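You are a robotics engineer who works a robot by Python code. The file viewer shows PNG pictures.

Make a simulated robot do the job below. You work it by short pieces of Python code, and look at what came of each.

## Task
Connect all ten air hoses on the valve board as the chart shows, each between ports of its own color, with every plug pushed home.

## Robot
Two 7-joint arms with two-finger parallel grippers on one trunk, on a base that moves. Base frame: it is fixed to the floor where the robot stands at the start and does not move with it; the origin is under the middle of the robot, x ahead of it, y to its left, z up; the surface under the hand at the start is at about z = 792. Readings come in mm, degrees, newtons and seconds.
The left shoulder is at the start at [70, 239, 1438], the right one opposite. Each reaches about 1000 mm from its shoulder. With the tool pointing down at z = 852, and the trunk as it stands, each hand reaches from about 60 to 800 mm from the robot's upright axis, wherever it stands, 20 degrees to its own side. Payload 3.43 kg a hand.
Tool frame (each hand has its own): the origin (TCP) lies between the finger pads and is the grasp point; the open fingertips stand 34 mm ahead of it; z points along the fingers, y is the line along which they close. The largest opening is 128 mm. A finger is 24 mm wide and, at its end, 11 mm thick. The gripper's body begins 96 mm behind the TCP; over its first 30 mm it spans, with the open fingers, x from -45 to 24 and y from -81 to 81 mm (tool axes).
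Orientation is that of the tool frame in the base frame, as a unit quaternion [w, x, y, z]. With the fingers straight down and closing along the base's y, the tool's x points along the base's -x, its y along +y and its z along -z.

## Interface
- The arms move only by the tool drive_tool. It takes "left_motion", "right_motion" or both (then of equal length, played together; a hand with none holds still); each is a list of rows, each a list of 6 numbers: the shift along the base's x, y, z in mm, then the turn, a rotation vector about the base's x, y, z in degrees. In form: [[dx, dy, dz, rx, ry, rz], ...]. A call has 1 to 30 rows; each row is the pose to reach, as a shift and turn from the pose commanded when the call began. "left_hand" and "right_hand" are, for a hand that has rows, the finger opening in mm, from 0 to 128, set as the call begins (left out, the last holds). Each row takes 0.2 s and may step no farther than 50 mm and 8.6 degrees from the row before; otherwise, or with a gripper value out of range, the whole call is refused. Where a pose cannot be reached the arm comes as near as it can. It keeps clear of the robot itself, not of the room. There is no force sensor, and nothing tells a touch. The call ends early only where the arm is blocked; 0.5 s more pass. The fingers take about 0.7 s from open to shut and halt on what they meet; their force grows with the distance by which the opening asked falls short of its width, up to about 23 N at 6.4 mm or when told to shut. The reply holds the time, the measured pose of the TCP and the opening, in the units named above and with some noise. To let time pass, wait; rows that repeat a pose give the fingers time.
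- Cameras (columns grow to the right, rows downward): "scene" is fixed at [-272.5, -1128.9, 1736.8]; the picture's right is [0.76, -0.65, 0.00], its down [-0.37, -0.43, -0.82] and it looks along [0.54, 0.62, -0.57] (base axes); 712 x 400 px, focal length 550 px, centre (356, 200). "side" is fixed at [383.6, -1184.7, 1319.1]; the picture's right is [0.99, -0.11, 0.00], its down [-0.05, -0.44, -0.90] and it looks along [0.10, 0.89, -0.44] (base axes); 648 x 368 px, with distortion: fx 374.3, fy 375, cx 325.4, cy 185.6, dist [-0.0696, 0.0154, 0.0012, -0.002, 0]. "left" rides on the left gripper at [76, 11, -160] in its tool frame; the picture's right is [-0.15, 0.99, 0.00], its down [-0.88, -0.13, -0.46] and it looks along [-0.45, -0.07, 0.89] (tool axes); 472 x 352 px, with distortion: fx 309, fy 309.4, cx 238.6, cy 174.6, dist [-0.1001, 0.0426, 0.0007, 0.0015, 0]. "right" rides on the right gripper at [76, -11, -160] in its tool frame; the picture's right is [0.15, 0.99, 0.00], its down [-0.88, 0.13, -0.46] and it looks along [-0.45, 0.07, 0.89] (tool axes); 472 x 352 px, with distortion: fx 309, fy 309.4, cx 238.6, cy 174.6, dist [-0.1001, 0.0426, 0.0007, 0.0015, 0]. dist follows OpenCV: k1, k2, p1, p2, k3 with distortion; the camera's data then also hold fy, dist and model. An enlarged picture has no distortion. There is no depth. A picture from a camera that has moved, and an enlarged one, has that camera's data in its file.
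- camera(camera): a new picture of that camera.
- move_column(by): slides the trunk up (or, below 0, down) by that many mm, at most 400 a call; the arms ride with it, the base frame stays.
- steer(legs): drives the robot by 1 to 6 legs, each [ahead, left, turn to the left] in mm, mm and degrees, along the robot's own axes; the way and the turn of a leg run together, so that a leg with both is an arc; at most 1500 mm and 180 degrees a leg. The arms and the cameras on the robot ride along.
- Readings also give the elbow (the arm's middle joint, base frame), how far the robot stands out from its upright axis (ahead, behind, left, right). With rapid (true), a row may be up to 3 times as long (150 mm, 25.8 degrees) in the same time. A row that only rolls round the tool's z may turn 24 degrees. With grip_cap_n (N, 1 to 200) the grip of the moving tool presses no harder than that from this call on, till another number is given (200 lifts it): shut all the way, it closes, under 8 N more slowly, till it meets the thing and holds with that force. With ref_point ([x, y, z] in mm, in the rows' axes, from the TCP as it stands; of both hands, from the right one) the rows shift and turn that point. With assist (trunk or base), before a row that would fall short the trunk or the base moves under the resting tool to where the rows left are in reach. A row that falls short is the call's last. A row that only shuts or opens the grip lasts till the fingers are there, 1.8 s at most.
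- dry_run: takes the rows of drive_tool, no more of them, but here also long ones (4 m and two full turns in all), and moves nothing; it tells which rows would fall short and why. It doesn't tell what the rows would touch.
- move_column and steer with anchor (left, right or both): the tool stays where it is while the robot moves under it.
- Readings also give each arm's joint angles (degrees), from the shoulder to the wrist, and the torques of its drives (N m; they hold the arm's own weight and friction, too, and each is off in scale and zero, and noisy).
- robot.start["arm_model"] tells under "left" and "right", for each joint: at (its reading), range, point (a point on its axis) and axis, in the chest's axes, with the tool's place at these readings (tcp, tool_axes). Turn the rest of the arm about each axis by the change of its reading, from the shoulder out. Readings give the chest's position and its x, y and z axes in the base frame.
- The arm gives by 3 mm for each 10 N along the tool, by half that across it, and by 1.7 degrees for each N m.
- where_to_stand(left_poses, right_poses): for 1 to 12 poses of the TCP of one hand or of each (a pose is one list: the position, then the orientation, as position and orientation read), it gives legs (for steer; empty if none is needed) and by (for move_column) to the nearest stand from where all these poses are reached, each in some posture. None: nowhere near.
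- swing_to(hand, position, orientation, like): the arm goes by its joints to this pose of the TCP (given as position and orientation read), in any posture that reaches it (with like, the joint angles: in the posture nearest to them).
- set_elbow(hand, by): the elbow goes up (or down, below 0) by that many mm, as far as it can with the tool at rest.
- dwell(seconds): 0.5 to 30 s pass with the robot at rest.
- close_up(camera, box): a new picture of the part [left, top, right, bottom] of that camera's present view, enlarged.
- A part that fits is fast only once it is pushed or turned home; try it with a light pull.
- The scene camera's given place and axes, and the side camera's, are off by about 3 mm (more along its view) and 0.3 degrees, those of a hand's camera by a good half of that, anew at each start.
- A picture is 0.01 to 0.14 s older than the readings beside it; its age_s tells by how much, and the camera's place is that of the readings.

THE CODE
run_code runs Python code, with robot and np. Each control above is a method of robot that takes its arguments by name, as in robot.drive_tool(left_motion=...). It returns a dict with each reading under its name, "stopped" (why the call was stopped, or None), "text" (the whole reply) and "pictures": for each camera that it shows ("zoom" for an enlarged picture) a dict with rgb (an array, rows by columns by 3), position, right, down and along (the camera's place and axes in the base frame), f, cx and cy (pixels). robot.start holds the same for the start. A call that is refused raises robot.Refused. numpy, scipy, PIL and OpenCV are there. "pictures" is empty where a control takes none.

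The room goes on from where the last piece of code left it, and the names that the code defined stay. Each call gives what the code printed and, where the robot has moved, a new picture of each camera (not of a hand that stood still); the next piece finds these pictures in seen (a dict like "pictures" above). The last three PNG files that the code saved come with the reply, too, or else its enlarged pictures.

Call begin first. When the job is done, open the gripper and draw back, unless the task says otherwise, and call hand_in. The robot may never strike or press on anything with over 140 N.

Request:
begin()

```text
The code runs in /workdir/runs/start0.
t: 0.0
left_position: [615.7, 263.7, 1104.5]
left_orientation: [-0.001, 0.0, 1.0, 0.001]
left_finger_gap: 128.1
left_joint angles: [114.4, -23.5, 146.5, 99.5, 67.7, 43.7, 125.3]
left_joint torques: [24.75, 1.8, -7.71, -2.39, -0.18, -0.14, 0.08]
left_elbow: [445.3, 83.6, 1577.4]
right_position: [464.0, -239.6, 1092.6]
right_orientation: [-0.001, -0.001, 1.0, 0.001]
right_finger_gap: 127.9
right_joint angles: [59.1, 50.4, -70.2, 127.9, -108.3, 97.7, -107.2]
right_joint torques: [18.69, 4.92, 6.87, 3.3, 0.02, -0.01, -0.02]
right_elbow: [328.5, -548.8, 1296.0]
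trunk travel left (down, up): [-918.0, 22.0]
robot x, y, heading: [0.1, 0.6, 0.0]
stands out: [676.0, 299.0, 344.0, 630.0]
chest position: [4.8, -1.3, 1436.8]
chest axes: [[1.0, 0.0, -0.0041], [0.0, 1.0, 0.0013], [0.0041, -0.0013, 1.0]]
at 0 s; pictures: scene, right, left, side
```

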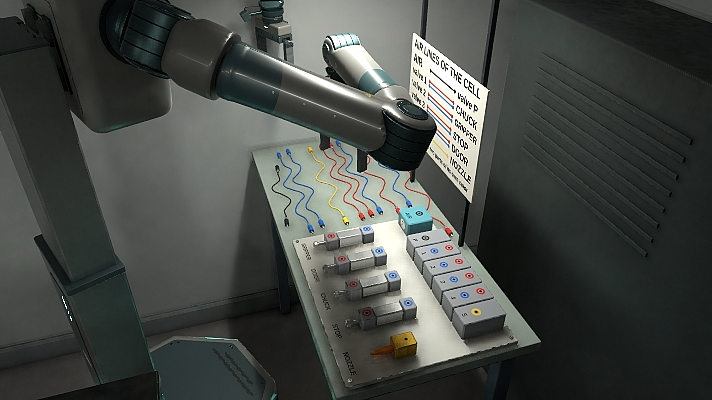

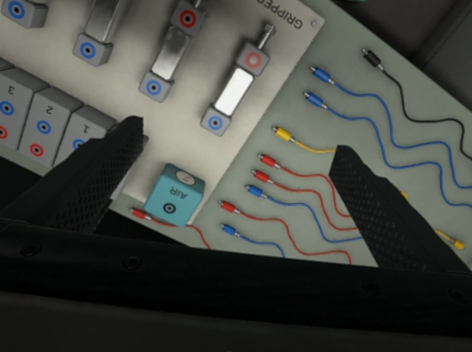

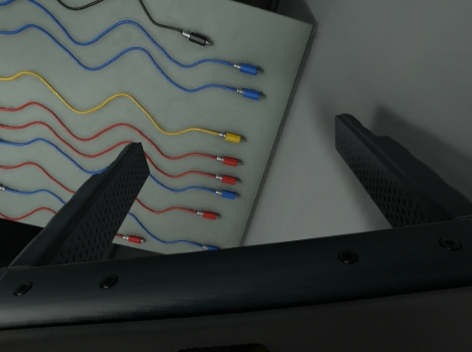

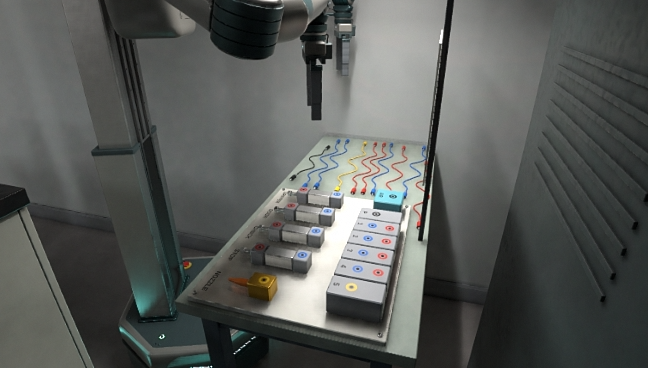

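```python
import json
print(robot.start.keys())
print(json.dumps(robot.start['arm_model'],default=str)[:3500])
from PIL import Image
def save(p,name):
    Image.fromarray(np.asarray(p['rgb']).astype(np.uint8)).save(name)
r=robot.close_up(camera='scene',box=[390,20,520,210]); save(r['pictures']['zoom'],'a.png'); print({k:v for k,v in r['pictures']['zoom'].items() if k!='rgb'}, r['pictures']['zoom']['rgb'].shape)
r=robot.close_up(camera='scene',box=[280,190,540,390]); save(r['pictures']['zoom'],'b.png')
r=robot.close_up(camera='scene',box=[250,130,470,260]); save(r['pictures']['zoom'],'c.png')
print(r['text'])
```

```text
dict_keys(['stopped', 'text', 't', 'left_position', 'left_orientation', 'left_finger_gap', 'left_joint angles', 'left_joint torques', 'left_elbow', 'right_position', 'right_orientation', 'right_finger_gap', 'right_joint angles', 'right_joint torques', 'right_elbow', 'trunk travel left (down, up)', 'robot x, y, heading', 'stands out', 'chest position', 'chest axes', 'pictures', 'arm_model'])
{"left": {"at": [114.45, -23.53, 146.55, 99.46, 67.74, 43.71, 125.27], "range": [[-66.0, 170.0], [-23.0, 147.0], [-147.0, 147.0], [2.0, 144.0], [-164.0, 164.0], [-115.0, 115.0], [-172.0, 172.0]], "point": [[64.1, 165.1, 0.4], [64.1, 241.3, 0.3], [171.1, 190.0, 49.6], [438.9, 86.9, 142.8], [512.1, 137.4, 73.9], [604.6, 266.3, -91.1], [605.0, 266.3, -146.1]], "axis": [[0.0, -1.0, 0.0013], [-0.4176, 0.0012, 0.9086], [-0.8331, 0.3988, -0.3834], [0.0725, 0.7658, 0.639], [-0.404, -0.5632, 0.7208], [-0.8164, 0.5774, -0.0065], [-0.007, 0.0014, 1.0]], "slides": [false, false, false, false, false, false, false], "tcp": [606.3, 266.0, -327.1], "tool_axes": [[-1.0, 0.0, -0.007], [0.0, 1.0, -0.0014], [0.007, -0.0014, -1.0]]}, "right": {"at": [59.15, 50.43, -70.25, 127.89, -108.28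, 97.68, -107.2], "range": [[-66.0, 170.0], [-23.0, 147.0], [-147.0, 147.0], [2.0, 144.0], [-164.0, 164.0], [-115.0, 115.0], [-172.0, 172.0]], "point": [[64.1, -161.5, 0.8], [64.1, -237.6, 0.9], [134.5, -336.7, -40.6], [324.9, -548.5, -140.2], [386.4, -454.4, -135.5], [453.3, -237.7, -104.4], [453.7, -237.7, -159.4]], "axis": [[0.0, -1.0, 0.0013], [-0.5093, -0.0011, -0.8606], [0.5482, -0.7713, -0.3234], [0.2551, -0.2141, 0.9429], [0.292, 0.9467, 0.1359], [-0.9553, 0.2957, -0.0071], [0.0074, 0.0001, -1.0]], "slides": [false, false, false, false, false, false, false], "tcp": [455.0, -237.7, -340.4], "tool_axes": [[-1.0, 0.0, -0.0074], [0.0, 1.0, 0.0001], [0.0074, 0.0001, -1.0]]}}
{'position': array([ -272.5, -1128.9,  1736.8]), 'right': array([ 0.7559, -0.6547,  0.    ]), 'down': array([-0.3721, -0.4297, -0.8227]), 'along': array([ 0.5387,  0.6219, -0.5684]), 'f': 1156.8, 'cx': 147.6, 'cy': 378.9, 'age_s': 0.041} (400, 712, 3)
3.08 times; it has an f, cx and cy of its own
at 0 s; pictures: a.png, b.png, c.png
```

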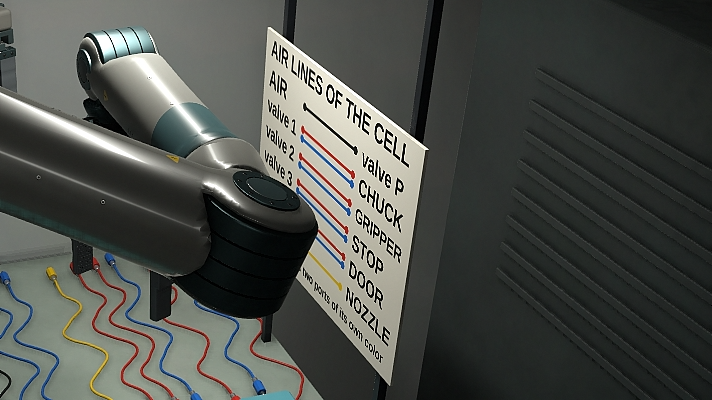

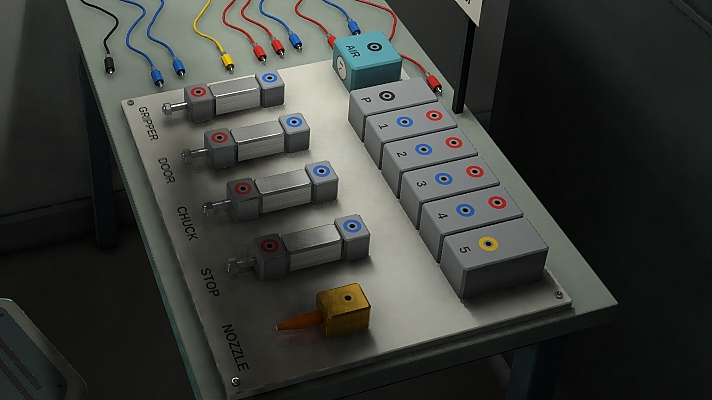

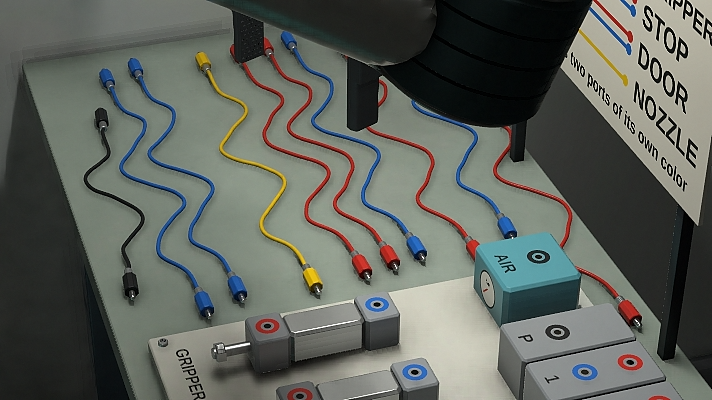

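```python
import cv2, time
from scipy.spatial.transform import Rotation as Rot
np.set_printoptions(precision=2,suppress=True,linewidth=160)
P0=robot.start['pictures']
for k,p in P0.items(): print(k,{a:b for a,b in p.items() if a!='rgb'})
def ray(p,u,v):
    if p.get('dist') is not None:
        K=np.array([[p['f'],0,p['cx']],[0,p.get('fy',p['f']),p['cy']],[0,0,1]])
        x,y=cv2.undistortPoints(np.array([[[u,v]]],float),K,np.array(p['dist'],float))[0,0]
    else:
        x=(u-p['cx'])/p['f']; y=(v-p['cy'])/p['f']
    d=x*np.array(p['right'])+y*np.array(p['down'])+np.array(p['along'])
    return np.array(p['position'],float), d/np.linalg.norm(d)
def onz(p,u,v,z):
    o,d=ray(p,u,v); return o+d*(z-o[2])/d[2]
def proj(p,X):
    X=np.atleast_2d(np.array(X,float))-np.array(p['position'])
    c=np.stack([X@np.array(p['right']),X@np.array(p['down']),X@np.array(p['along'])],1)
    K=np.array([[p['f'],0,p['cx']],[0,p.get('fy',p['f']),p['cy']],[0,0,1]])
    d=np.array(p['dist'],float) if p.get('dist') is not None else np.zeros(5)
    return cv2.projectPoints(c,np.zeros(3),np.zeros(3),K,d)[0][:,0]
def tri(rays):
    A=np.zeros((3,3));b=np.zeros(3)
    for o,d in rays:
        M=np.eye(3)-np.outer(d,d);A+=M;b+=M@o
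    X=np.linalg.solve(A,b)
    return X,[float(np.linalg.norm(np.cross(X-o,d))) for o,d in rays]
def zoom(cam,box,name=None):
    r=robot.close_up(camera=cam,box=[int(b) for b in box]); p=r['pictures']['zoom']
    if name: save(p,name)
    return p
z1=zoom('right',[200,20,380,160],'a.png')
z2=zoom('left',[150,20,290,130],'b.png')
z3=zoom('side',[180,120,450,350],'c.png')
print(z1['rgb'].shape)
```

```text
scene {'position': array([ -272.5, -1128.9,  1736.8]), 'right': array([ 0.76, -0.65,  0.  ]), 'down': array([-0.37, -0.43, -0.82]), 'along': array([ 0.54,  0.62, -0.57]), 'f': 549.5, 'cx': 356.0, 'cy': 200.0, 'age_s': 0.041}
right {'position': array([ 387.8, -252.8, 1251. ]), 'right': array([-0.15,  0.99,  0.  ]), 'down': array([0.88, 0.13, 0.46]), 'along': array([ 0.45,  0.07, -0.89]), 'f': 309.0, 'cx': 238.6, 'cy': 174.6, 'fy': 309.4, 'dist': array([-0.1 ,  0.04,  0.  ,  0.  ,  0.  ]), 'model': 'radial', 'age_s': 0.018}
left {'position': array([ 539.7,  275.9, 1265.4]), 'right': array([0.15, 0.99, 0.  ]), 'down': array([ 0.88, -0.13,  0.46]), 'along': array([ 0.45, -0.07, -0.89]), 'f': 309.0, 'cx': 238.6, 'cy': 174.6, 'fy': 309.4, 'dist': array([-0.1 ,  0.04,  0.  ,  0.  ,  0.  ]), 'model': 'radial', 'age_s': 0.044}
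side {'position': array([  383.6, -1184.7,  1319.1]), 'right': array([ 0.99, -0.11,  0.  ]), 'down': array([-0.05, -0.44, -0.9 ]), 'along': array([ 0.1 ,  0.89, -0.44]), 'f': 374.3, 'cx': 325.4, 'cy': 185.6, 'fy': 375.0, 'dist': array([-0.07,  0.02,  0.  , -0.  ,  0.  ]), 'model': 'radial', 'age_s': 0.105}
(351, 472, 3)
at 0 s; pictures: a.png, b.png, c.png
```

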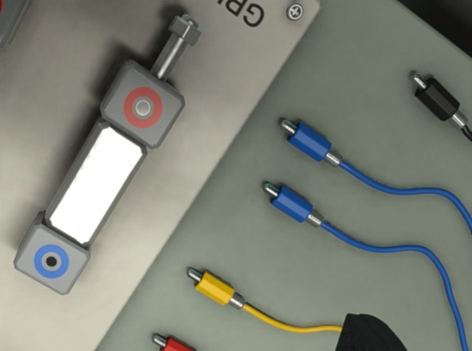

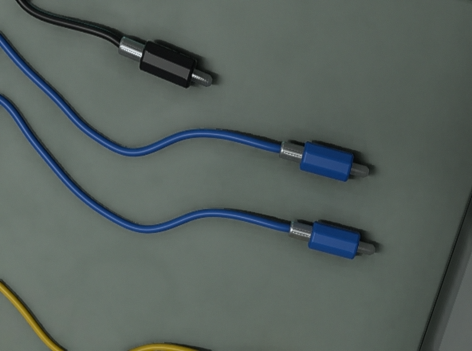

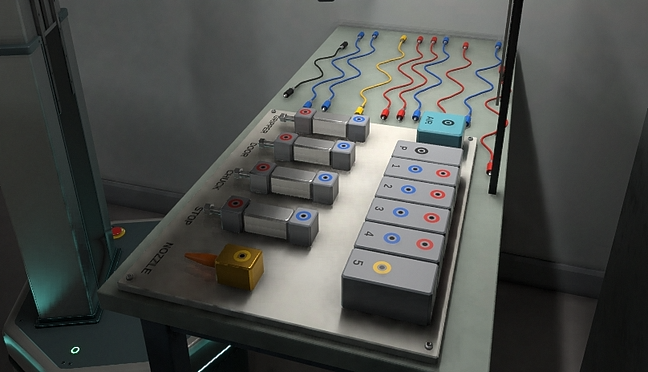

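```python
S=P0['scene'];D=P0['side'];R0=P0['right'];L0=P0['left']
def T(*a): 
    X,e=tri([ray(*x) for x in a]); return X,np.round(e,1)
print('grip red',T((z1,143,107),(z3,304,115),(S,331,236)))
print('grip blue',T((z1,51,261),(z3,359,119),(S,367,231)))
print('AIR',T((R0,169,209),(z3,448,121),(S,419,212)))
print('P',T((z3,422,150),(S,425.5,237)))
print('5',T((z3,382,268),(S,476,311)))
print('nozzle',T((z3,243,254),(S,406,337)))
print('table corners',onz(S,251,151,792),onz(S,541,342,792),onz(z3,97,291,792),onz(L0,313,25,792), onz(L0,244,245,792))
print('blue1 tip',T((z1,283,123),(S,309,232)), onz(z1,283,123,799))
print('plug',onz(z2,281,149,799),onz(z2,302,155,799),onz(z2,352,167,799),onz(z2,370,172,799))
print('chart', T((S,412,33),(D,447,30)), 'post',T((S,460,246),(D,421,240)))
print('board',T((z1,295,12),(z3,273,111)), T((z3,429,346),(S,515,336)),T((z3,131,277),(S,353,385)))
```

```text
grip red (array([ 429.26, -222.97,  826.61]), array([4.1, 3.3, 4.7]))
grip blue (array([ 521.5 , -263.02,  828.13]), array([3.4, 2.3, 5. ]))
AIR (array([ 665.1 , -317.64,  848.25]), array([2.4, 2.2, 3.9]))
P (array([ 603.66, -395.22,  839.51]), array([0.2, 0.2]))
5 (array([ 494.84, -650.6 ,  838.09]), array([1.6, 1.6]))
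nozzle (array([ 330.73, -595.67,  828.34]), array([1.4, 1.4]))
table corners [543.29 369.91 792.  ] [ 570.72 -777.54  792.  ] [ 151.   -602.28  792.  ] [560.63 379.   792.  ] [933.91 228.32 792.  ]
blue1 tip (array([ 426.16, -135.14,  793.25]), array([8.3, 8.3])) [ 432.08 -141.81  799.  ]
plug [598.55 260.64 799.  ] [602.65 269.99 799.  ] [611.48 292.6  799.  ] [614.98 300.77 799.  ]
chart (array([ 872.15,  -56.47, 1243.95]), array([6.8, 6.8])) post (array([ 716.46, -426.69,  770.16]), array([1.6, 1.6]))
board (array([ 373.31, -149.68,  797.73]), array([1.8, 1.8])) (array([ 532.61, -735.01,  800.28]), array([1.9, 1.9])) (array([ 187.09, -588.49,  793.29]), array([3.8, 3.8]))
at 0 s; pictures: none, as the robot has not moved
```

```python
print(robot.start['text'])
r=robot.dry_run(right_motion=[[0,-100,0,0,0,0],[0,-200,0,0,0,-22]])
print(r)
AM=robot.start['arm_model']
def fk(h,q,full=False):
    m=AM[h]; R=np.eye(3); t=np.zeros(3); pts=[];axs=[]
    for i in range(7):
        p=np.array(m['point'][i]); ax=np.array(m['axis'][i]); ax=ax/np.linalg.norm(ax)
        pts.append(R@p+t); axs.append(R@ax)
        Ri=Rot.from_rotvec(ax*np.radians(q[i]-m['at'][i])).as_matrix()
        t=t+R@(p-Ri@p); R=R@Ri
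    P=R@np.array(m['tcp'])+t; Rt=R@np.array(m['tool_axes']).T
    return (P,Rt,np.array(pts),np.array(axs)) if full else (P,Rt)
for h in ['left','right']:
    print(fk(h,[0,0,0,0,0,0,0],True))
z=zoom('side',[270,0,390,130],'a.png')
z=zoom('scene',[0,200,356,400],'b.png')
```

```text
t: 0.0
left_position: [615.7, 263.7, 1104.5]
left_orientation: [-0.001, 0.0, 1.0, 0.001]
left_finger_gap: 128.1
left_joint angles: [114.4, -23.5, 146.5, 99.5, 67.7, 43.7, 125.3]
left_joint torques: [24.75, 1.8, -7.71, -2.39, -0.18, -0.14, 0.08]
left_elbow: [445.3, 83.6, 1577.4]
right_position: [464.0, -239.6, 1092.6]
right_orientation: [-0.001, -0.001, 1.0, 0.001]
right_finger_gap: 127.9
right_joint angles: [59.1, 50.4, -70.2, 127.9, -108.3, 97.7, -107.2]
right_joint torques: [18.69, 4.92, 6.87, 3.3, 0.02, -0.01, -0.02]
right_elbow: [328.5, -548.8, 1296.0]
trunk travel left (down, up): [-918.0, 22.0]
robot x, y, heading: [0.1, 0.6, 0.0]
stands out: [676.0, 299.0, 344.0, 630.0]
chest position: [4.8, -1.3, 1436.8]
chest axes: [[1.0, 0.0, -0.0041], [0.0, 1.0, 0.0013], [0.0041, -0.0013, 1.0]]
{'stopped': None, 'text': 'every row is in reach', 'every row is in reach': '', 'pictures': {}}
(array([   68.32,   239.87, -1000.71]), array([[-1.,  0.,  0.],
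       [ 0.,  1., -0.],
       [-0., -0., -1.]]), array([[  64.1 ,  165.1 ,    0.4 ],
       [  64.1 ,  241.3 ,    0.3 ],
       [  64.67,  241.06, -128.19],
       [  98.59,  240.64, -428.  ],
       [  66.46,  240.54, -535.81],
       [  67.4 ,  240.26, -764.71],
       [  67.55,  240.15, -819.71]]), array([[ 0., -1.,  0.],
       [ 1.,  0.,  0.],
       [-0.,  0.,  1.],
       [-0., -1.,  0.],
       [-0.,  0.,  1.],
       [-0., -1.,  0.],
       [-0.,  0.,  1.]]))
(array([   68.15,  -238.87, -1000.09]), array([[-1.,  0.,  0.],
       [ 0.,  1., -0.],
       [-0., -0., -1.]]), array([[  64.1 , -161.5 ,    0.8 ],
       [  64.1 , -237.6 ,    0.9 ],
       [  64.65, -237.82, -127.55],
       [  98.49, -238.21, -427.36],
       [  66.31, -238.32, -535.17],
       [  67.24, -238.55, -764.08],
       [  67.46, -238.62, -819.08]]), array([[ 0., -1.,  0.],
       [-1.,  0., -0.],
       [ 0., -0., -1.],
       [-0., -1.,  0.],
       [ 0., -0., -1.],
       [-0., -1.,  0.],
       [ 0., -0., -1.]]))
at 0 s; pictures: scene, side, a.png, b.png
```

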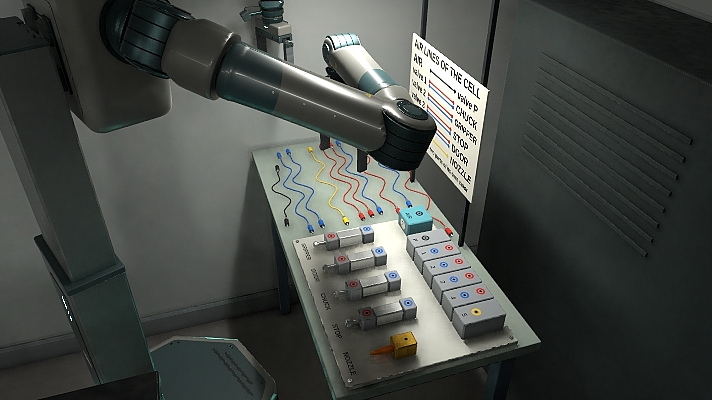

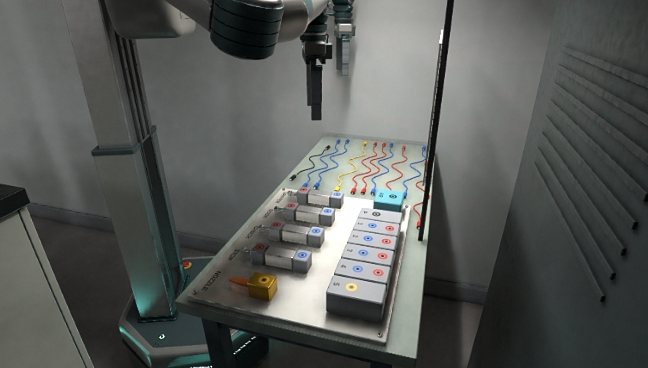

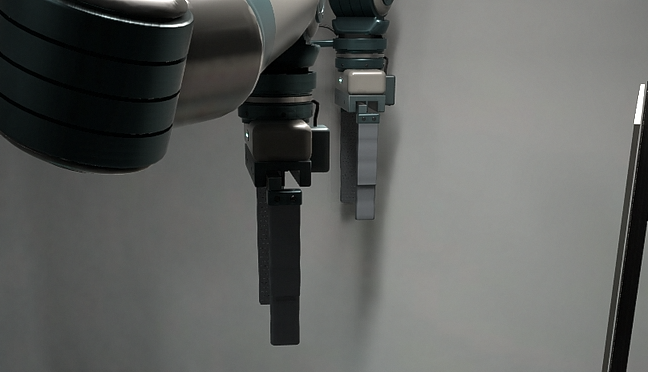

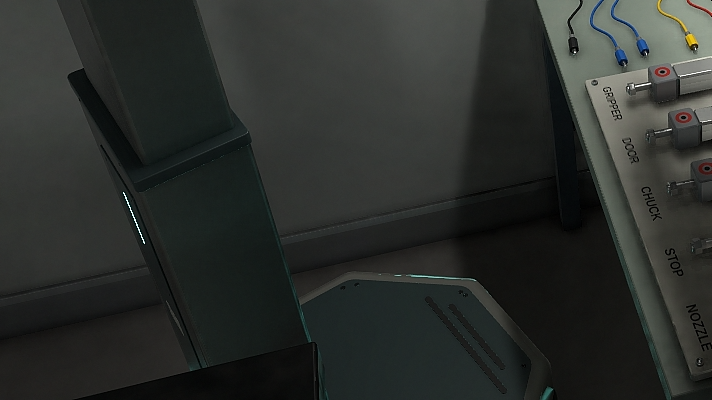

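```python
TH=np.radians(-22.7)
A=np.array([np.cos(TH),np.sin(TH),0]);B=np.array([-np.sin(TH),np.cos(TH),0]);U=np.array([0,0,1.])
RT=np.stack([A,B,U],1)
def tb(X): return np.asarray(X,float)@RT
def bs(x): return np.asarray(x,float)@RT.T
print('wall floor',tb(onz(S,0,371,0)),tb(onz(S,276,311,0)),tb(onz(D,40,216,0)),tb(onz(D,200,256,0)),tb(onz(D,480,305,0)))
print('cab corner',T((S,158,372),(D,27,187)), tb(T((S,158,372),(D,27,187))[0]))
print('table corners',tb(onz(S,251,151,792)),tb(onz(S,541,342,792)),tb(onz(z3,97,291,792)),tb(onz(L0,313,25,792)), tb(onz(L0,244,245,792)))
print('leg',tb(onz(S,286,313,0)))
def ona(p,u,v,a):
    o,d=ray(p,u,v); o=tb(o);d=tb(d); return o+d*(a-o[0])/d[0]
print('chart tr',tb(T((S,488.5,91),(D,441,30))[0]),T((S,488.5,91),(D,441,30))[1])
print('post',tb(onz(S,461,246,792)),tb(onz(D,421,240,792)))
for uv in [(412,33),(488.5,91),(471,203)]: print(ona(S,*uv,808))
print('big cab', tb(onz(D,470,367,0)))
z=zoom('scene',[200,0,330,110],'a.png')
z=zoom('side',[0,150,324,368],'b.png')
```

```text
wall floor [-687.31  572.2     0.  ] [380.08 550.96   0.  ] [-1721.7    595.06     0.  ] [-371.27  529.34    0.  ] [1162.74  562.05    0.  ]
cab corner (array([-136.6 , -476.57,  994.98]), array([2.3, 2.3])) [  57.9  -492.37  994.98]
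table corners [358.45 550.92 792.  ] [ 826.57 -497.07  792.  ] [ 371.73 -497.35  792.  ] [370.95 565.99 792.  ] [773.45 571.03 792.  ]
leg [418.47 526.06  -0.  ]
chart tr [ 806.12 -185.15 1266.9 ] [10.7 10.7]
post [ 812.35 -143.3   792.  ] [ 825.62 -147.53  792.  ]
[ 808.    251.5  1249.75]
[ 808.   -173.23 1251.92]
[ 808.   -168.38  951.14]
big cab [1098.72  182.22    0.  ]
at 0 s; pictures: a.png, b.png
```

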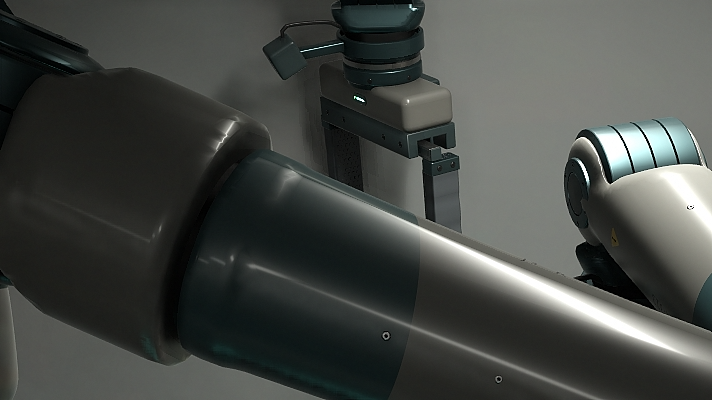

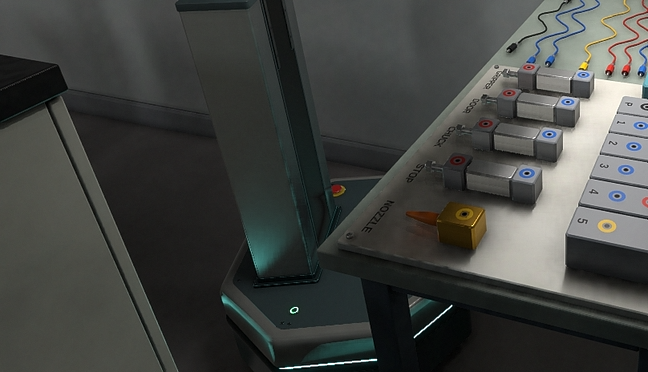

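```python
from scipy.optimize import least_squares
LO=np.array(AM['left']['range'])[:,0];HI=np.array(AM['left']['range'])[:,1]
_AP={h:np.array(AM[h]['point'],float) for h in AM};_AA={h:np.array(AM[h]['axis'],float)/np.linalg.norm(AM[h]['axis'],axis=1)[:,None] for h in AM}
def _sk(a): return np.array([[0,-a[2],a[1]],[a[2],0,-a[0]],[-a[1],a[0],0]])
_K={h:[_sk(a) for a in _AA[h]] for h in AM};_K2={h:[k@k for k in _K[h]] for h in AM}
_TA={h:Rot.from_matrix(np.array(AM[h]['tool_axes']).T).as_matrix() for h in AM}
I3=np.eye(3)
def fk(h,q,full=False):
    R=I3; t=np.zeros(3); pts=np.zeros((7,3));axs=np.zeros((7,3)); dq=np.radians(np.array(q)-AM[h]['at'])
    for i in range(7):
        p=_AP[h][i]; pts[i]=R@p+t; axs[i]=R@_AA[h][i]
        Ri=I3+np.sin(dq[i])*_K[h][i]+(1-np.cos(dq[i]))*_K2[h][i]
        t=t+R@(p-Ri@p); R=R@Ri
    P=R@np.array(AM[h]['tcp'])+t; Rt=R@_TA[h]
    return (P,Rt,pts,axs) if full else (P,Rt)
def rv(R): return cv2.Rodrigues(np.ascontiguousarray(R))[0].ravel()
def RV(v): return cv2.Rodrigues(np.radians(np.array(v,float)))[0]
MID=(LO+HI)/2;HALF=(HI-LO)/2
def ik(h,P,R,q0,it=60,k=0.15):
    q=np.array(q0,float)
    for n in range(it):
        p,r,pts,axs=fk(h,q,True)
        e=np.r_[(P-p)/200,rv(R@r.T)]
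        J=np.vstack([np.cross(axs,p-pts).T/200,axs.T])
        Jp=J.T@np.linalg.inv(J@J.T+1e-3*np.eye(6))
        m=np.minimum(q-LO,HI-q)
        g=-np.sign(q-MID)*np.exp(-m/15)*k*(n<it-6)
        d=Jp@e+(np.eye(7)-Jp@J)@g
        s=np.abs(d).max()
        if s>0.4:d*=0.4/s
        q=np.clip(q+np.degrees(d),LO,HI)
    p,r=fk(h,q); err=np.linalg.norm(np.r_[(P-p),200*rv(R@r.T)])
    return q,err
def Rpick(n,tp,flip=False):
    n=np.array(n,float);n/=np.linalg.norm(n);t=np.radians(tp)
    z=n*np.sin(t)-U*np.cos(t);x=n*np.cos(t)+U*np.sin(t)
    if flip:x=-x
    return np.stack([x,np.cross(z,x),z],1)
def Rins(m,ti,flip=False):
    m=np.array(m,float);m/=np.linalg.norm(m);t=np.radians(ti)
    z=-U*np.cos(t)-m*np.sin(t);x=-U*np.sin(t)+m*np.cos(t)
    if flip:x=-x
    return np.stack([x,np.cross(z,x),z],1)
def az(d): return np.array([np.cos(np.radians(d)),np.sin(np.radians(d)),0])
rng=np.random.default_rng(0)
def sols(h,tip,R,rob=(0,0,0),cz=1437,n=12):
    Rr=RV([0,0,rob[2]]); o=np.array([rob[0],rob[1],cz])+Rr@np.array([4.8,-1.3,0])
    P=np.array(tip)-34*R[:,2]; out=[]
    for i in range(n):
        q,e=ik(h,Rr.T@(P-o),Rr.T@R,LO+(HI-LO)*rng.uniform(.1,.9,7))
        if e<1:
            m=np.minimum(q-LO,HI-q).min(); el=Rr@fk(h,q,True)[2][3]+o
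            if not any(np.abs(q-x[1]).max()<25 for x in out): out.append((m,q,el))
    return sorted(out,key=lambda x:-x[0])
t0=time.time()
for cz in [1437,1300]:
  for name,h,tip,R in [('R pick near','right',[450,60,798],Rpick(az(-90),50)),('R pick far','right',[770,0,798],Rpick(az(-90),50)),
                     ('L pick near','left',[450,490,798],Rpick(az(90),50)),('L pick far','left',[770,490,798],Rpick(az(90),50))]:
    print(cz,name)
    for s in sols(h,tip,R,(50,100,0),cz)[:3]: print('   ',round(s[0]),s[1].round(),s[2].round())
print(time.time()-t0)
```

```text
1437 R pick near
    8 [  51.  -14. -121.   58.   65. -107.    1.] [ 427.   -6. 1169.]
1437 R pick far
1437 L pick near
    15 [  56.   29. -123.   94.   46. -100.    0.] [ 429.  526. 1206.]
    5 [  42.   34. -100.   94. -149.  110.  167.] [ 363.  553. 1155.]
1437 L pick far
1300 R pick near
    9 [  73.  -14. -127.   83.   89. -105.   15.] [ 504.   -7. 1162.]
1300 R pick far
1300 L pick near
    13 [  -4.  -10.   -1.  115.  -62. -101. -109.] [126. 267. 877.]
    13 [ -4. -10.   0. 115. 118. 100.  70.] [126. 262. 878.]
    11 [  75.   32. -132.  115.   60. -104.   10.] [ 477.  546. 1183.]
1300 L pick far
    25 [  71.   14. -114.   45.   57.  -90.  -44.] [ 515.  413. 1152.]
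    24 [  70.   14. -111.   46. -125.   91.  135.] [ 513.  416. 1147.]
    17 [ 43.  -6.   5.  46. 122.  90.  92.] [ 434.  294. 1012.]
2.3478283882141113
at 0 s; pictures: none, as the robot has not moved
```

```python
def best(h,tip,R,rob,cz,n=8,wall=490):
    s=[x for x in sols(h,tip,R,rob,cz,n) if x[2][1]<wall and x[2][2]>950 and x[2][0]<730]
    return round(s[0][0]) if s else -1
t0=time.time()
for tp in [45,55]:
 for rob in [(100,0,0),(100,200,0),(200,200,0),(100,200,-25),(200,200,-25),(200,100,-25),(200,200,-45)]:
  for cz in [1400,1250]:
    print(tp,rob,cz,'R',[best('right',[a,b,798],Rpick(az(-90),tp),rob,cz,6) for a,b in [(430,60),(600,50),(770,0)]],
      'L',[best('left',[a,490,798],Rpick(az(90),tp),rob,cz,6) for a in [430,600,770]])
print(time.time()-t0)
```

```text
45 (100, 0, 0) 1400 R [0, -1, -1] L [22, 17, 31]
45 (100, 0, 0) 1250 R [-1, 1, -1] L [-1, -1, 20]
45 (100, 200, 0) 1400 R [14, 16, 14] L [13, 13, 22]
45 (100, 200, 0) 1250 R [17, -1, 16] L [-1, -1, -1]
45 (200, 200, 0) 1400 R [13, 14, 18] L [-1, 12, 14]
45 (200, 200, 0) 1250 R [15, 17, 16] L [-1, -1, -1]
45 (100, 200, -25) 1400 R [-1, 0, -1] L [12, 13, 21]
45 (100, 200, -25) 1250 R [-1, -1, -1] L [-1, -1, -1]
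45 (200, 200, -25) 1400 R [6, 6, -1] L [-1, 13, 16]
45 (200, 200, -25) 1250 R [-1, -1, 4] L [-1, -1, 2]
45 (200, 100, -25) 1400 R [-1, -1, -1] L [17, 16, 17]
45 (200, 100, -25) 1250 R [-1, -1, -1] L [-1, 3, -1]
45 (200, 200, -45) 1400 R [7, -1, -1] L [18, 10, 13]
45 (200, 200, -45) 1250 R [-1, -1, -1] L [-1, -1, -1]
55 (100, 0, 0) 1400 R [-1, -1, -1] L [24, 22, 16]
55 (100, 0, 0) 1250 R [-1, -1, -1] L [-1, -1, 18]
55 (100, 200, 0) 1400 R [2, 10, -1] L [12, 13, 8]
55 (100, 200, 0) 1250 R [12, 10, 11] L [-1, -1, 11]
55 (200, 200, 0) 1400 R [3, 3, 7] L [14, 12, 14]
55 (200, 200, 0) 1250 R [-1, 12, 11] L [-1, -1, -1]
55 (100, 200, -25) 1400 R [0, -1, -1] L [13, 15, 20]
55 (100, 200, -25) 1250 R [-1, -1, -1] L [-1, -1, -1]
55 (200, 200, -25) 1400 R [4, 1, -1] L [11, 14, 18]
55 (200, 200, -25) 1250 R [-1, -1, -1] L [3, -1, -1]
55 (200, 100, -25) 1400 R [-1, -1, -1] L [17, -1, 20]
55 (200, 100, -25) 1250 R [-1, -1, -1] L [-1, -1, -1]
55 (200, 200, -45) 1400 R [4, -1, -1] L [9, 11, 17]
55 (200, 200, -45) 1250 R [-1, -1, -1] L [-1, -1, -1]
22.10337257385254
at 0 s; pictures: none, as the robot has not moved
```

```python
def Q2R(q): return Rot.from_quat([q[1],q[2],q[3],q[0]]).as_matrix()
def R2Q(R):
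    x,y,z,w=Rot.from_matrix(R).as_quat(); return [float(w),float(x),float(y),float(z)]
ST={}
def upd(r):
    if 'left_position' in r: ST.update({k:v for k,v in r.items() if k!='pictures'})
    if r.get('stopped'): print('STOPPED:',r['stopped'])
    return r
def pose(h,r=None):
    r=r or ST
    return tb(r[h+'_position']),RT.T@Q2R(r[h+'_orientation'])
def show():
    for h in ['left','right']:
        P,R=pose(h); print(h,'tcp',P.round(1),'tip',(P+34*R[:,2]).round(1),'z',R[:,2],'x',R[:,0],'gap',ST[h+'_finger_gap'],'q',np.round(ST[h+'_joint angles']),'el',tb(ST[h+'_elbow']).round())
    x=ST['robot x, y, heading']; print('robot',tb([x[0],x[1],0])[:2].round(1),round(x[2]+22.7,2),'chest z',ST['chest position'][2],'t',ST['t'])
r=upd(robot.steer(legs=[[0,0,-22.7]])); print(r['text']); show()
r=robot.camera(camera='right'); print(r.keys()); print(r['text']); print(repr(r['pictures']['right']['right'].tolist()), r['pictures']['right']['position'].tolist())
```

```text
t: 2.1
left_position: [669.1, 3.1, 1106.8]
left_orientation: [-0.001, 0.197, 0.98, 0.002]
left_finger_gap: 128.1
left_joint angles: [114.5, -23.6, 146.5, 99.5, 67.6, 43.8, 125.4]
left_joint torques: [24.22, 4.26, -6.8, -2.79, -0.25, -0.04, -0.03]
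left_elbow: [443.0, -93.7, 1579.4]
right_position: [334.9, -402.3, 1091.5]
right_orientation: [-0.001, 0.197, 0.98, 0.002]
right_finger_gap: 127.9
right_joint angles: [59.1, 50.5, -70.2, 127.8, -108.2, 97.6, -107.3]
right_joint torques: [19.41, 4.62, 7.49, 2.96, 0.07, 0.03, 0.07]
right_elbow: [93.3, -634.5, 1297.9]
trunk travel left (down, up): [-918.0, 22.0]
robot x, y, heading: [4.2, 1.3, -22.6]
stands out: [676.0, 299.0, 344.0, 631.0]
chest position: [4.5, -5.3, 1438.1]
chest axes: [[0.922, -0.3871, -0.0039], [0.3871, 0.922, 0.0018], [0.0029, -0.0032, 1.0]]
left tcp [ 616.1  261.1 1106.8] tip [ 616.   261.2 1072.8] z [-0.  0. -1.] x [-1.  0.  0.] gap 128.1 q [114. -24. 146. 100.  68.  44. 125.] el [ 445.   85. 1579.]
right tcp [ 464.2 -241.9 1091.5] tip [ 464.1 -241.8 1057.5] z [-0.  0. -1.] x [-1.  0.  0.] gap 127.9 q [  59.   50.  -70.  128. -108.   98. -107.] el [ 331. -549. 1298.]
robot [3.4 2.8] 0.1 chest z 1438.1 t 2.1
dict_keys(['stopped', 'text', 'taken', 'pictures'])
taken
[0.249, 0.9685, 0.0052] [259.2, -384.1, 1251.7]
at 2 s; pictures: scene, right, left, side
```

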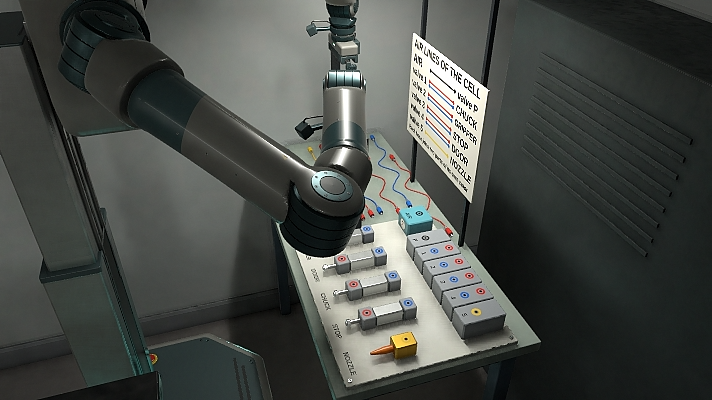

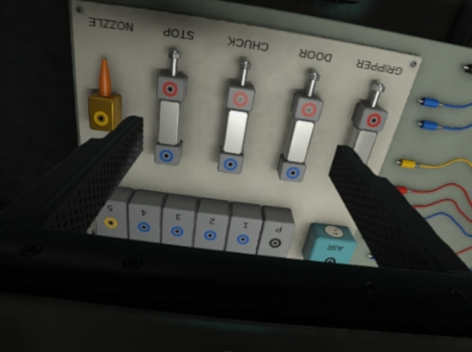

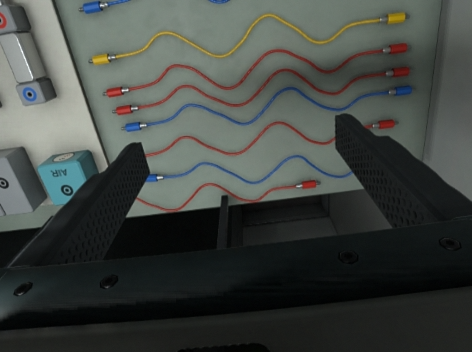

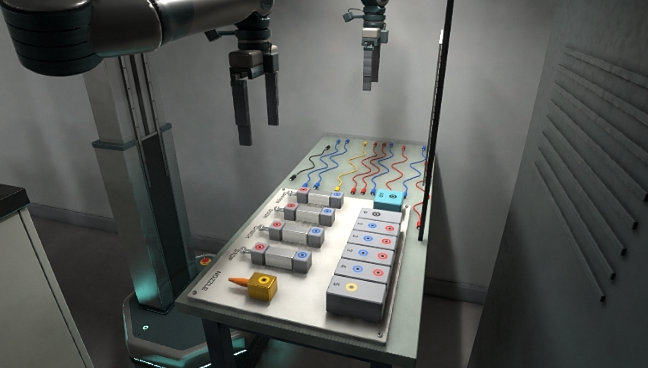

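```python
z=zoom('scene',[400,25,500,210],'a.png')
im=Image.open('a.png').crop((240,0,480,400)).resize((720,1200),Image.LANCZOS); im.save('a.png')
rows=[];cams=[]
for i in range(8):
    r=upd(robot.dwell(seconds=0.5)); rows.append(np.r_[r['left_position'],r['right_position'],r['left_orientation'],r['robot x, y, heading'],r['left_joint angles']])
    p=robot.camera(camera='right')['pictures']['right']; cams.append(np.r_[p['position'],p['right']*1000,p['along']*1000])
print(np.array(rows)); print(np.array(cams))
print(r['left_orientation'],r['left_position'])
save(zoom('left',[60,0,450,230]),'b.png')
```

```text
[[ 667.6     4.   1106.4   334.4  -401.2  1091.5    -0.      0.2     0.98    0.      4.2     1.3   -22.6   114.4   -23.6   146.5    99.4    67.6    43.8
   125.4 ]
 [ 667.8     4.1  1106.4   334.5  -401.   1091.5    -0.      0.2     0.98    0.      4.2     1.3   -22.6   114.4   -23.6   146.5    99.4    67.6    43.8
   125.4 ]
 [ 667.7     4.   1106.4   334.4  -401.1  1091.5    -0.      0.2     0.98    0.      4.2     1.3   -22.6   114.4   -23.6   146.5    99.4    67.6    43.8
   125.4 ]
 [ 667.7     4.   1106.4   334.4  -401.1  1091.5    -0.      0.2     0.98    0.      4.2     1.3   -22.6   114.4   -23.6   146.5    99.4    67.6    43.8
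   125.4 ]
 [ 667.7     4.   1106.4   334.4  -401.1  1091.5    -0.      0.2     0.98    0.      4.2     1.3   -22.6   114.4   -23.6   146.5    99.4    67.6    43.8
   125.4 ]
 [ 667.7     4.   1106.4   334.4  -401.1  1091.5    -0.      0.2     0.98    0.      4.2     1.3   -22.6   114.4   -23.6   146.5    99.4    67.6    43.8
   125.4 ]
 [ 667.7     4.   1106.4   334.4  -401.1  1091.5    -0.      0.2     0.98    0.      4.2     1.3   -22.6   114.4   -23.6   146.5    99.4    67.6    43.8
   125.4 ]
 [ 667.7     4.   1106.4   334.4  -401.1  1091.5    -0.      0.2     0.98    0.      4.2     1.3   -22.6   114.4   -23.6   146.5    99.4    67.6    43.8
   125.4 ]]
[[ 260.4 -383.3 1251.6  246.4  969.1    4.   441.  -108.4 -890.9]
 [ 260.5 -383.2 1251.5  246.4  969.1    3.9  440.7 -108.5 -891. ]
 [ 260.4 -383.2 1251.5  246.4  969.1    4.   440.8 -108.4 -891. ]
 [ 260.4 -383.2 1251.5  246.4  969.1    4.   440.8 -108.4 -891. ]
 [ 260.4 -383.3 1251.5  246.4  969.1    4.   440.8 -108.4 -891. ]
 [ 260.4 -383.3 1251.5  246.4  969.1    4.   440.8 -108.4 -891. ]
 [ 260.4 -383.3 1251.5  246.5  969.1    4.   440.8 -108.4 -891. ]
 [ 260.4 -383.3 1251.5  246.5  969.1    4.   440.8 -108.4 -891. ]]
[-0.001, 0.197, 0.98, 0.001] [667.7, 4.0, 1106.4]
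at 6 s; pictures: scene, side, a.png, b.png
```

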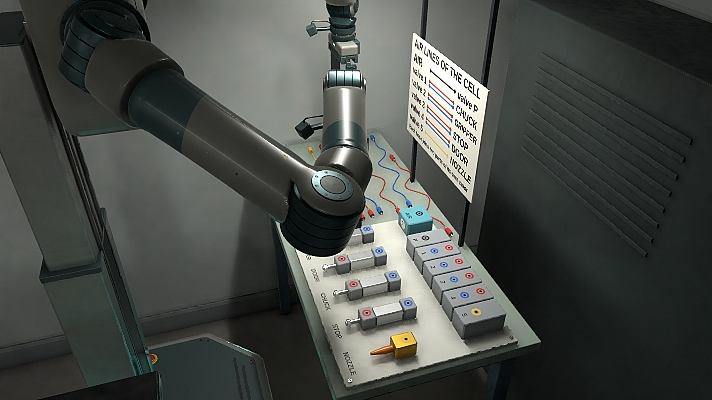

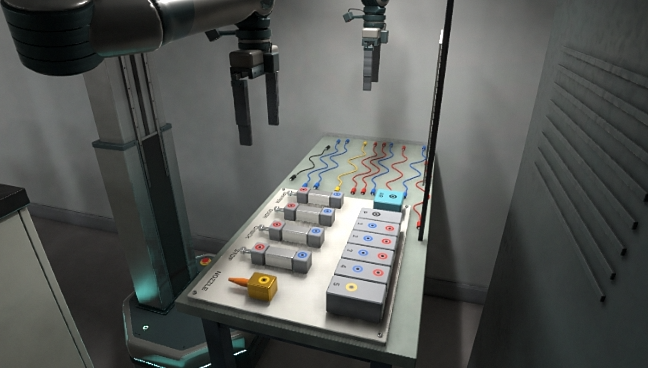

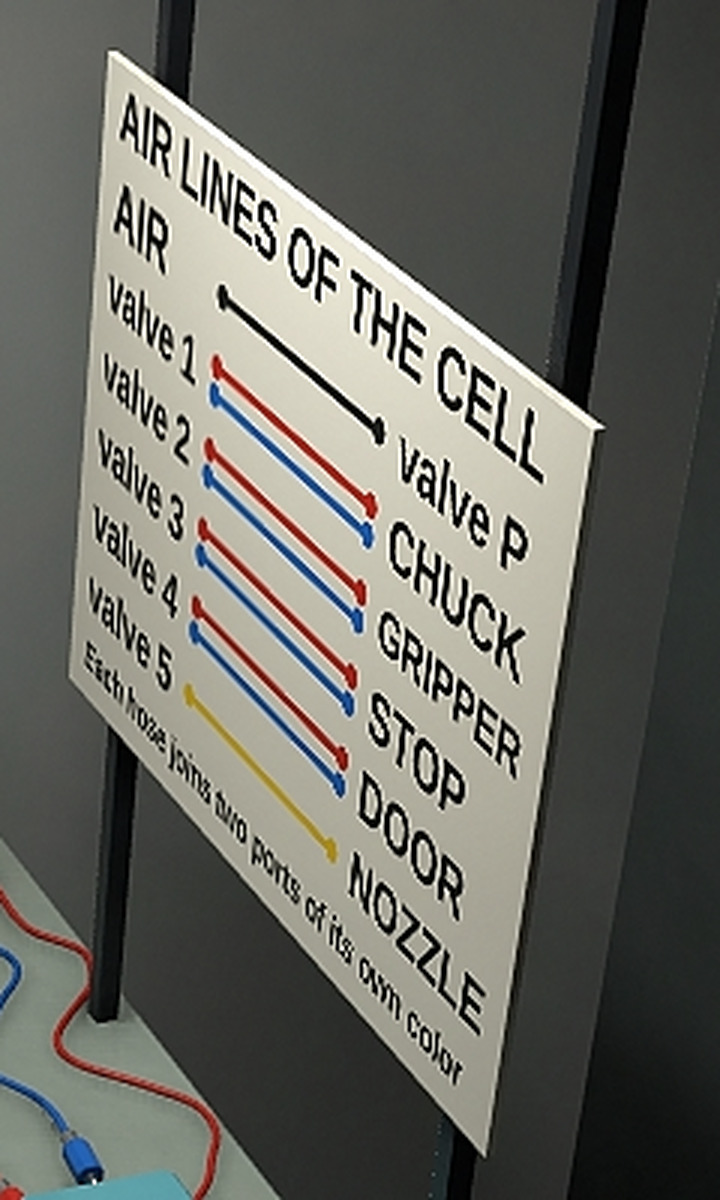

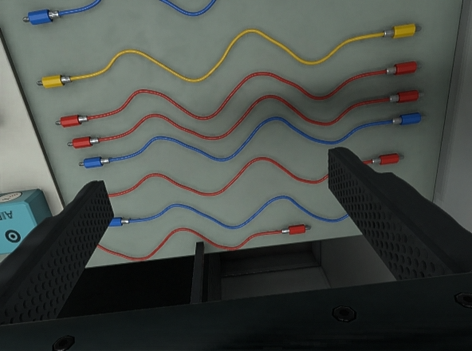

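```python
def path_rows(h,wps,step=40,ang=7.5,ref=None):
    P0_,R0_=pose(h); P,R=P0_,R0_; out=[]
    for (P1,R1) in wps:
        P1=np.array(P1,float); w=rv(R1@R.T)
        n=max(1,int(np.ceil(max(np.linalg.norm(P1-P)/step,np.degrees(np.linalg.norm(w))/ang))))
        for i in range(1,n+1):
            s=i/n; out.append((P+(P1-P)*s,RV(np.degrees(w*s))@R))
        P,R=P1,R1
    return out
def to_rows(h,pl,base=None):
    P0_,R0_=base or pose(h)
    return [[float(v) for v in np.r_[bs(P-P0_),bs(np.degrees(Rot.from_matrix(R@R0_.T).as_rotvec()))]] for P,R in pl]
def play(pls,gaps=None,**kw):
    gaps=gaps or {}
    n=max(len(v) for v in pls.values())
    pls={h:v+[v[-1]]*(n-len(v)) for h,v in pls.items()}
    base={h:pose(h) for h in pls}
    for i in range(0,n,30):
        a=dict(kw)
        for h in pls:
            a[h+'_motion']=to_rows(h,pls[h][i:i+30],base[h]); base[h]=pls[h][min(i+29,n-1)]
            if h in gaps: a[h+'_hand']=float(gaps[h])
        r=upd(robot.drive_tool(**a))
        if r.get('stopped'): print(r['text'][:600]); return False
    ok=True
    for h in pls:
        P,R=pose(h); e=np.linalg.norm(P-pls[h][-1][0]); ea=np.degrees(np.linalg.norm(rv(R@pls[h][-1][1].T)))
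        if e>3 or ea>1.5: print('OFF',h,(P-pls[h][-1][0]).round(1),round(ea,1)); ok=False
    return ok
def mv(h,P,R=None,gap=None,step=40,ang=7.5,**kw):
    if R is None: R=pose(h)[1]
    return play({h:path_rows(h,[(P,R)],step,ang)},{h:gap} if gap is not None else None,**kw)
def dry(h,wps):
    return robot.dry_run(**{h+'_motion':to_rows(h,wps)})['text']
def tcam(p):
    q=dict(p)
    for k in ['position','right','down','along']: q[k]=tb(p[k])
    return q
def cam(c): return tcam(robot.camera(camera=c)['pictures'][c])
def zm(c,box): return tcam(robot.close_up(camera=c,box=[float(b) for b in box])['pictures']['zoom'])
RD=np.diag([-1.,1,-1])
t0=time.time()
mv('right',[600,-250,960],RV([0,15,0])@RD); show(); print(time.time()-t0)
p=cam('right'); print(time.time()-t0)
def zat(c,p,X,w=80):
    u,v=proj(p,X)[0]; H,W=p['rgb'].shape[:2]; hh=w*H/W
    l=np.clip(u-w/2,0,W-w); t=np.clip(v-hh/2,0,H-hh)
    return zm(c,[round(l),round(t),round(l+w),round(t+hh)])
z=zat('right',p,[580,-225,828],80); save(z,'a.png'); print(time.time()-t0, {k:v for k,v in z.items() if k!='rgb'})
z=zat('right',p,[480,-225,828],80); save(z,'b.png')
```

```text
left tcp [ 614.3  261.4 1106.5] tip [ 614.2  261.5 1072.5] z [-0.  0. -1.] x [-1.  0.  0.] gap 128.1 q [115. -24. 147. 100.  68.  44. 125.] el [ 446.   81. 1578.]
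right tcp [ 599.4 -249.4  960.3] tip [ 590.5 -249.6  927.5] z [-0.26 -0.   -0.97] x [-0.97 -0.    0.26] gap 127.9 q [  59.   34.  -75.   79. -104.   93. -137.] el [ 394. -454. 1250.]
robot [3.4 2.8] 0.1 chest z 1436.6 t 7.7
1.926652431488037
2.960075616836548
3.7741270065307617 {'position': array([ 568.07, -261.11, 1134.4 ]), 'right': array([-0.14,  0.99,  0.04]), 'down': array([0.97, 0.13, 0.21]), 'along': array([ 0.2 ,  0.07, -0.98]), 'f': 1783.4, 'cx': 99.6, 'cy': 458.0, 'age_s': 0.028}
at 8 s; pictures: scene, right, side, a.png, b.png
```

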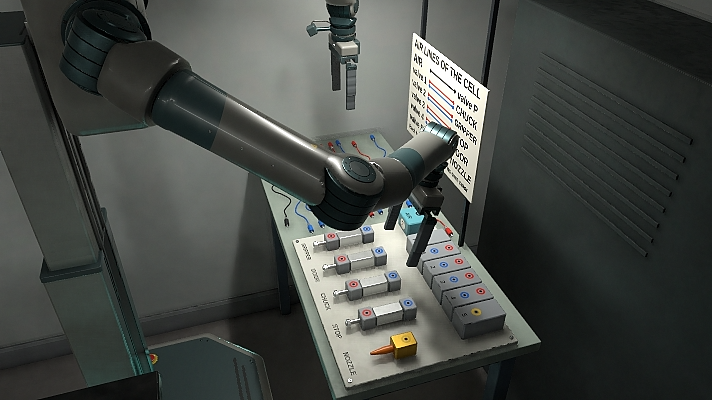

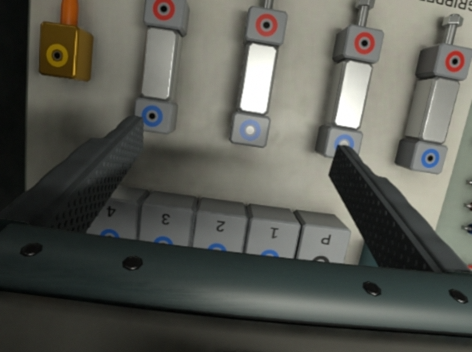

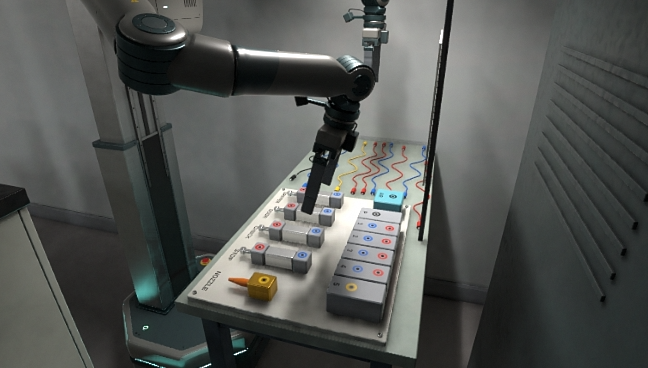

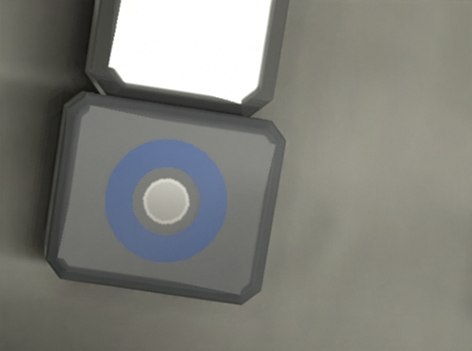

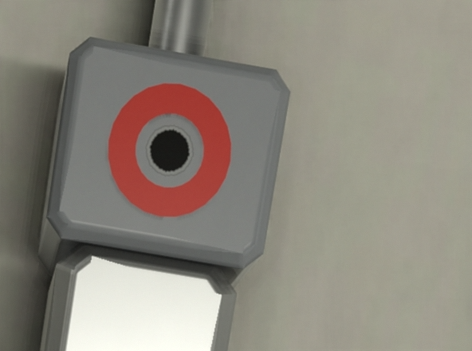

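```python
def ringmask(rgb,col):
    f=cv2.GaussianBlur(rgb.astype(np.float32),(0,0),1.0); r,g,b=f[...,0],f[...,1],f[...,2]; s=r+g+b+20
    if col=='r': v=(r-g)/s
    elif col=='b': v=(b-r)/s
    elif col=='y': v=((r+g)/2-b)/s
    elif col=='k': v=-s/300
    return v
def circfit(xy):
    M=np.c_[2*xy,np.ones(len(xy))]; s=np.linalg.lstsq(M,(xy**2).sum(1),rcond=None)[0]
    return s[:2],np.sqrt(s[2]+s[0]**2+s[1]**2)
from scipy.ndimage import map_coordinates, gaussian_filter1d
def rect(p,c,z,half,res):
    g=np.arange(-half,half+1e-6,res); aa,bb=np.meshgrid(c[0]+g,c[1]+g,indexing='ij')
    uv=proj(p,np.c_[aa.ravel(),bb.ravel(),np.full(aa.size,z)]).reshape(aa.shape+(2,)).astype(np.float32)
    return cv2.remap(p['rgb'],uv[...,0],uv[...,1],cv2.INTER_LINEAR),g
def findring(p,X,col,search=9,rad=10.5,minfrac=0.6):
    res=0.2; im,g=rect(p,X,X[2],search+14,res)
    v=ringmask(im,col)
    if col=='y': v=cv2.GaussianBlur(im.astype(np.float32).sum(2),(0,0),1)/300
    gg=np.arange(-13,13.01,res); rr=np.hypot(*np.meshgrid(gg,gg))
    k=((rr>6.3)&(rr<rad-.3)).astype(np.float32); k2=((rr>rad+.4)&(rr<13)|((rr>4.3)&(rr<5.4))).astype(np.float32)
    k=k/k.sum()-k2/k2.sum()
    sc=cv2.filter2D(v,-1,k); n=int(14/res); sc=sc[n:-n,n:-n]
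    i,j=np.unravel_index(sc.argmax(),sc.shape); c=np.array([g[i+n],g[j+n]])
    for it in range(2):
        th=np.linspace(0,2*np.pi,90,endpoint=False); rs=np.arange(rad-2,rad+2,0.05)
        pts=c[None,None]+rs[None,:,None]*np.stack([np.cos(th),np.sin(th)],1)[:,None]
        prof=map_coordinates(v,[(pts[...,0]-g[0])/res,(pts[...,1]-g[0])/res],order=1)
        d=-gaussian_filter1d(prof,4,axis=1,order=1); ii=d.argmax(1); st=d.max(1)
        e=pts[np.arange(90),ii]; ok=st>0.35*np.percentile(st,70)
        for _ in range(4):
            if ok.sum()<10: return None
            c,r=circfit(e[ok]); dd=np.abs(np.linalg.norm(e-c,axis=1)-r); ok&=dd<max(0.35,np.percentile(dd[ok],80))
    if ok.mean()<minfrac or abs(r-rad)>0.8: return None
    return np.array([X[0]+c[0],X[1]+c[1],X[2]]),r,ok.mean()
p=cam('right')
PORT={}
for n,uv in dict(Sr=(163,9),Cr=(266,25),Dr=(365,42),Gr=(454,62),Sb=(152,116),Cb=(249,130),Db=(344,145),Gb=(430,158),Ny=(57,55)).items(): PORT[n]=onz(p,*uv,828)
pp=tcam(z3)
for n,uv in {'Pk':(422,150),'1b':(412,169),'1r':(443,172),'2b':(407,190),'2r':(438,194),'3b':(400,212),'3r':(432,217),'4b':(391,238),'4r':(424,244),'5y':(382,268)}.items(): PORT[n]=onz(pp,*uv,839)
PORT['Ak']=tb([665.1,-317.6,848.3])
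for k,v in PORT.items(): print(k,v.round(1))
print(findring(z,PORT['Cr'],'r'))
```

```text
Sr [ 485.4 -332.9  828. ]
Cr [ 485.5 -235.7  828. ]
Dr [ 484.7 -137.9  828. ]
Gr [486.9 -41.9 828. ]
Sb [ 585.1 -332.8  828. ]
Cb [ 585.6 -236.7  828. ]
Db [ 586.4 -138.5  828. ]
Gb [586.  -41.8 828. ]
Ny [ 539.4 -429.7  828. ]
Pk [ 709.3 -131.1  839. ]
1b [ 703.8 -190.4  839. ]
1r [ 749.3 -185.7  839. ]
2b [ 706.7 -246.6  839. ]
2r [ 750.  -244.2  839. ]
3b [ 707.  -299.9  839. ]
3r [ 749.6 -298.9  839. ]
4b [ 706.6 -356.1  839. ]
4r [ 748.  -356.1  839. ]
5y [ 707.6 -412.6  839. ]
Ak [736.1 -36.3 848.3]
(array([ 485.49, -235.27,  828.  ]), np.float64(10.380034258178263), np.float64(1.0))
at 8 s; pictures: none, as the robot has not moved
```

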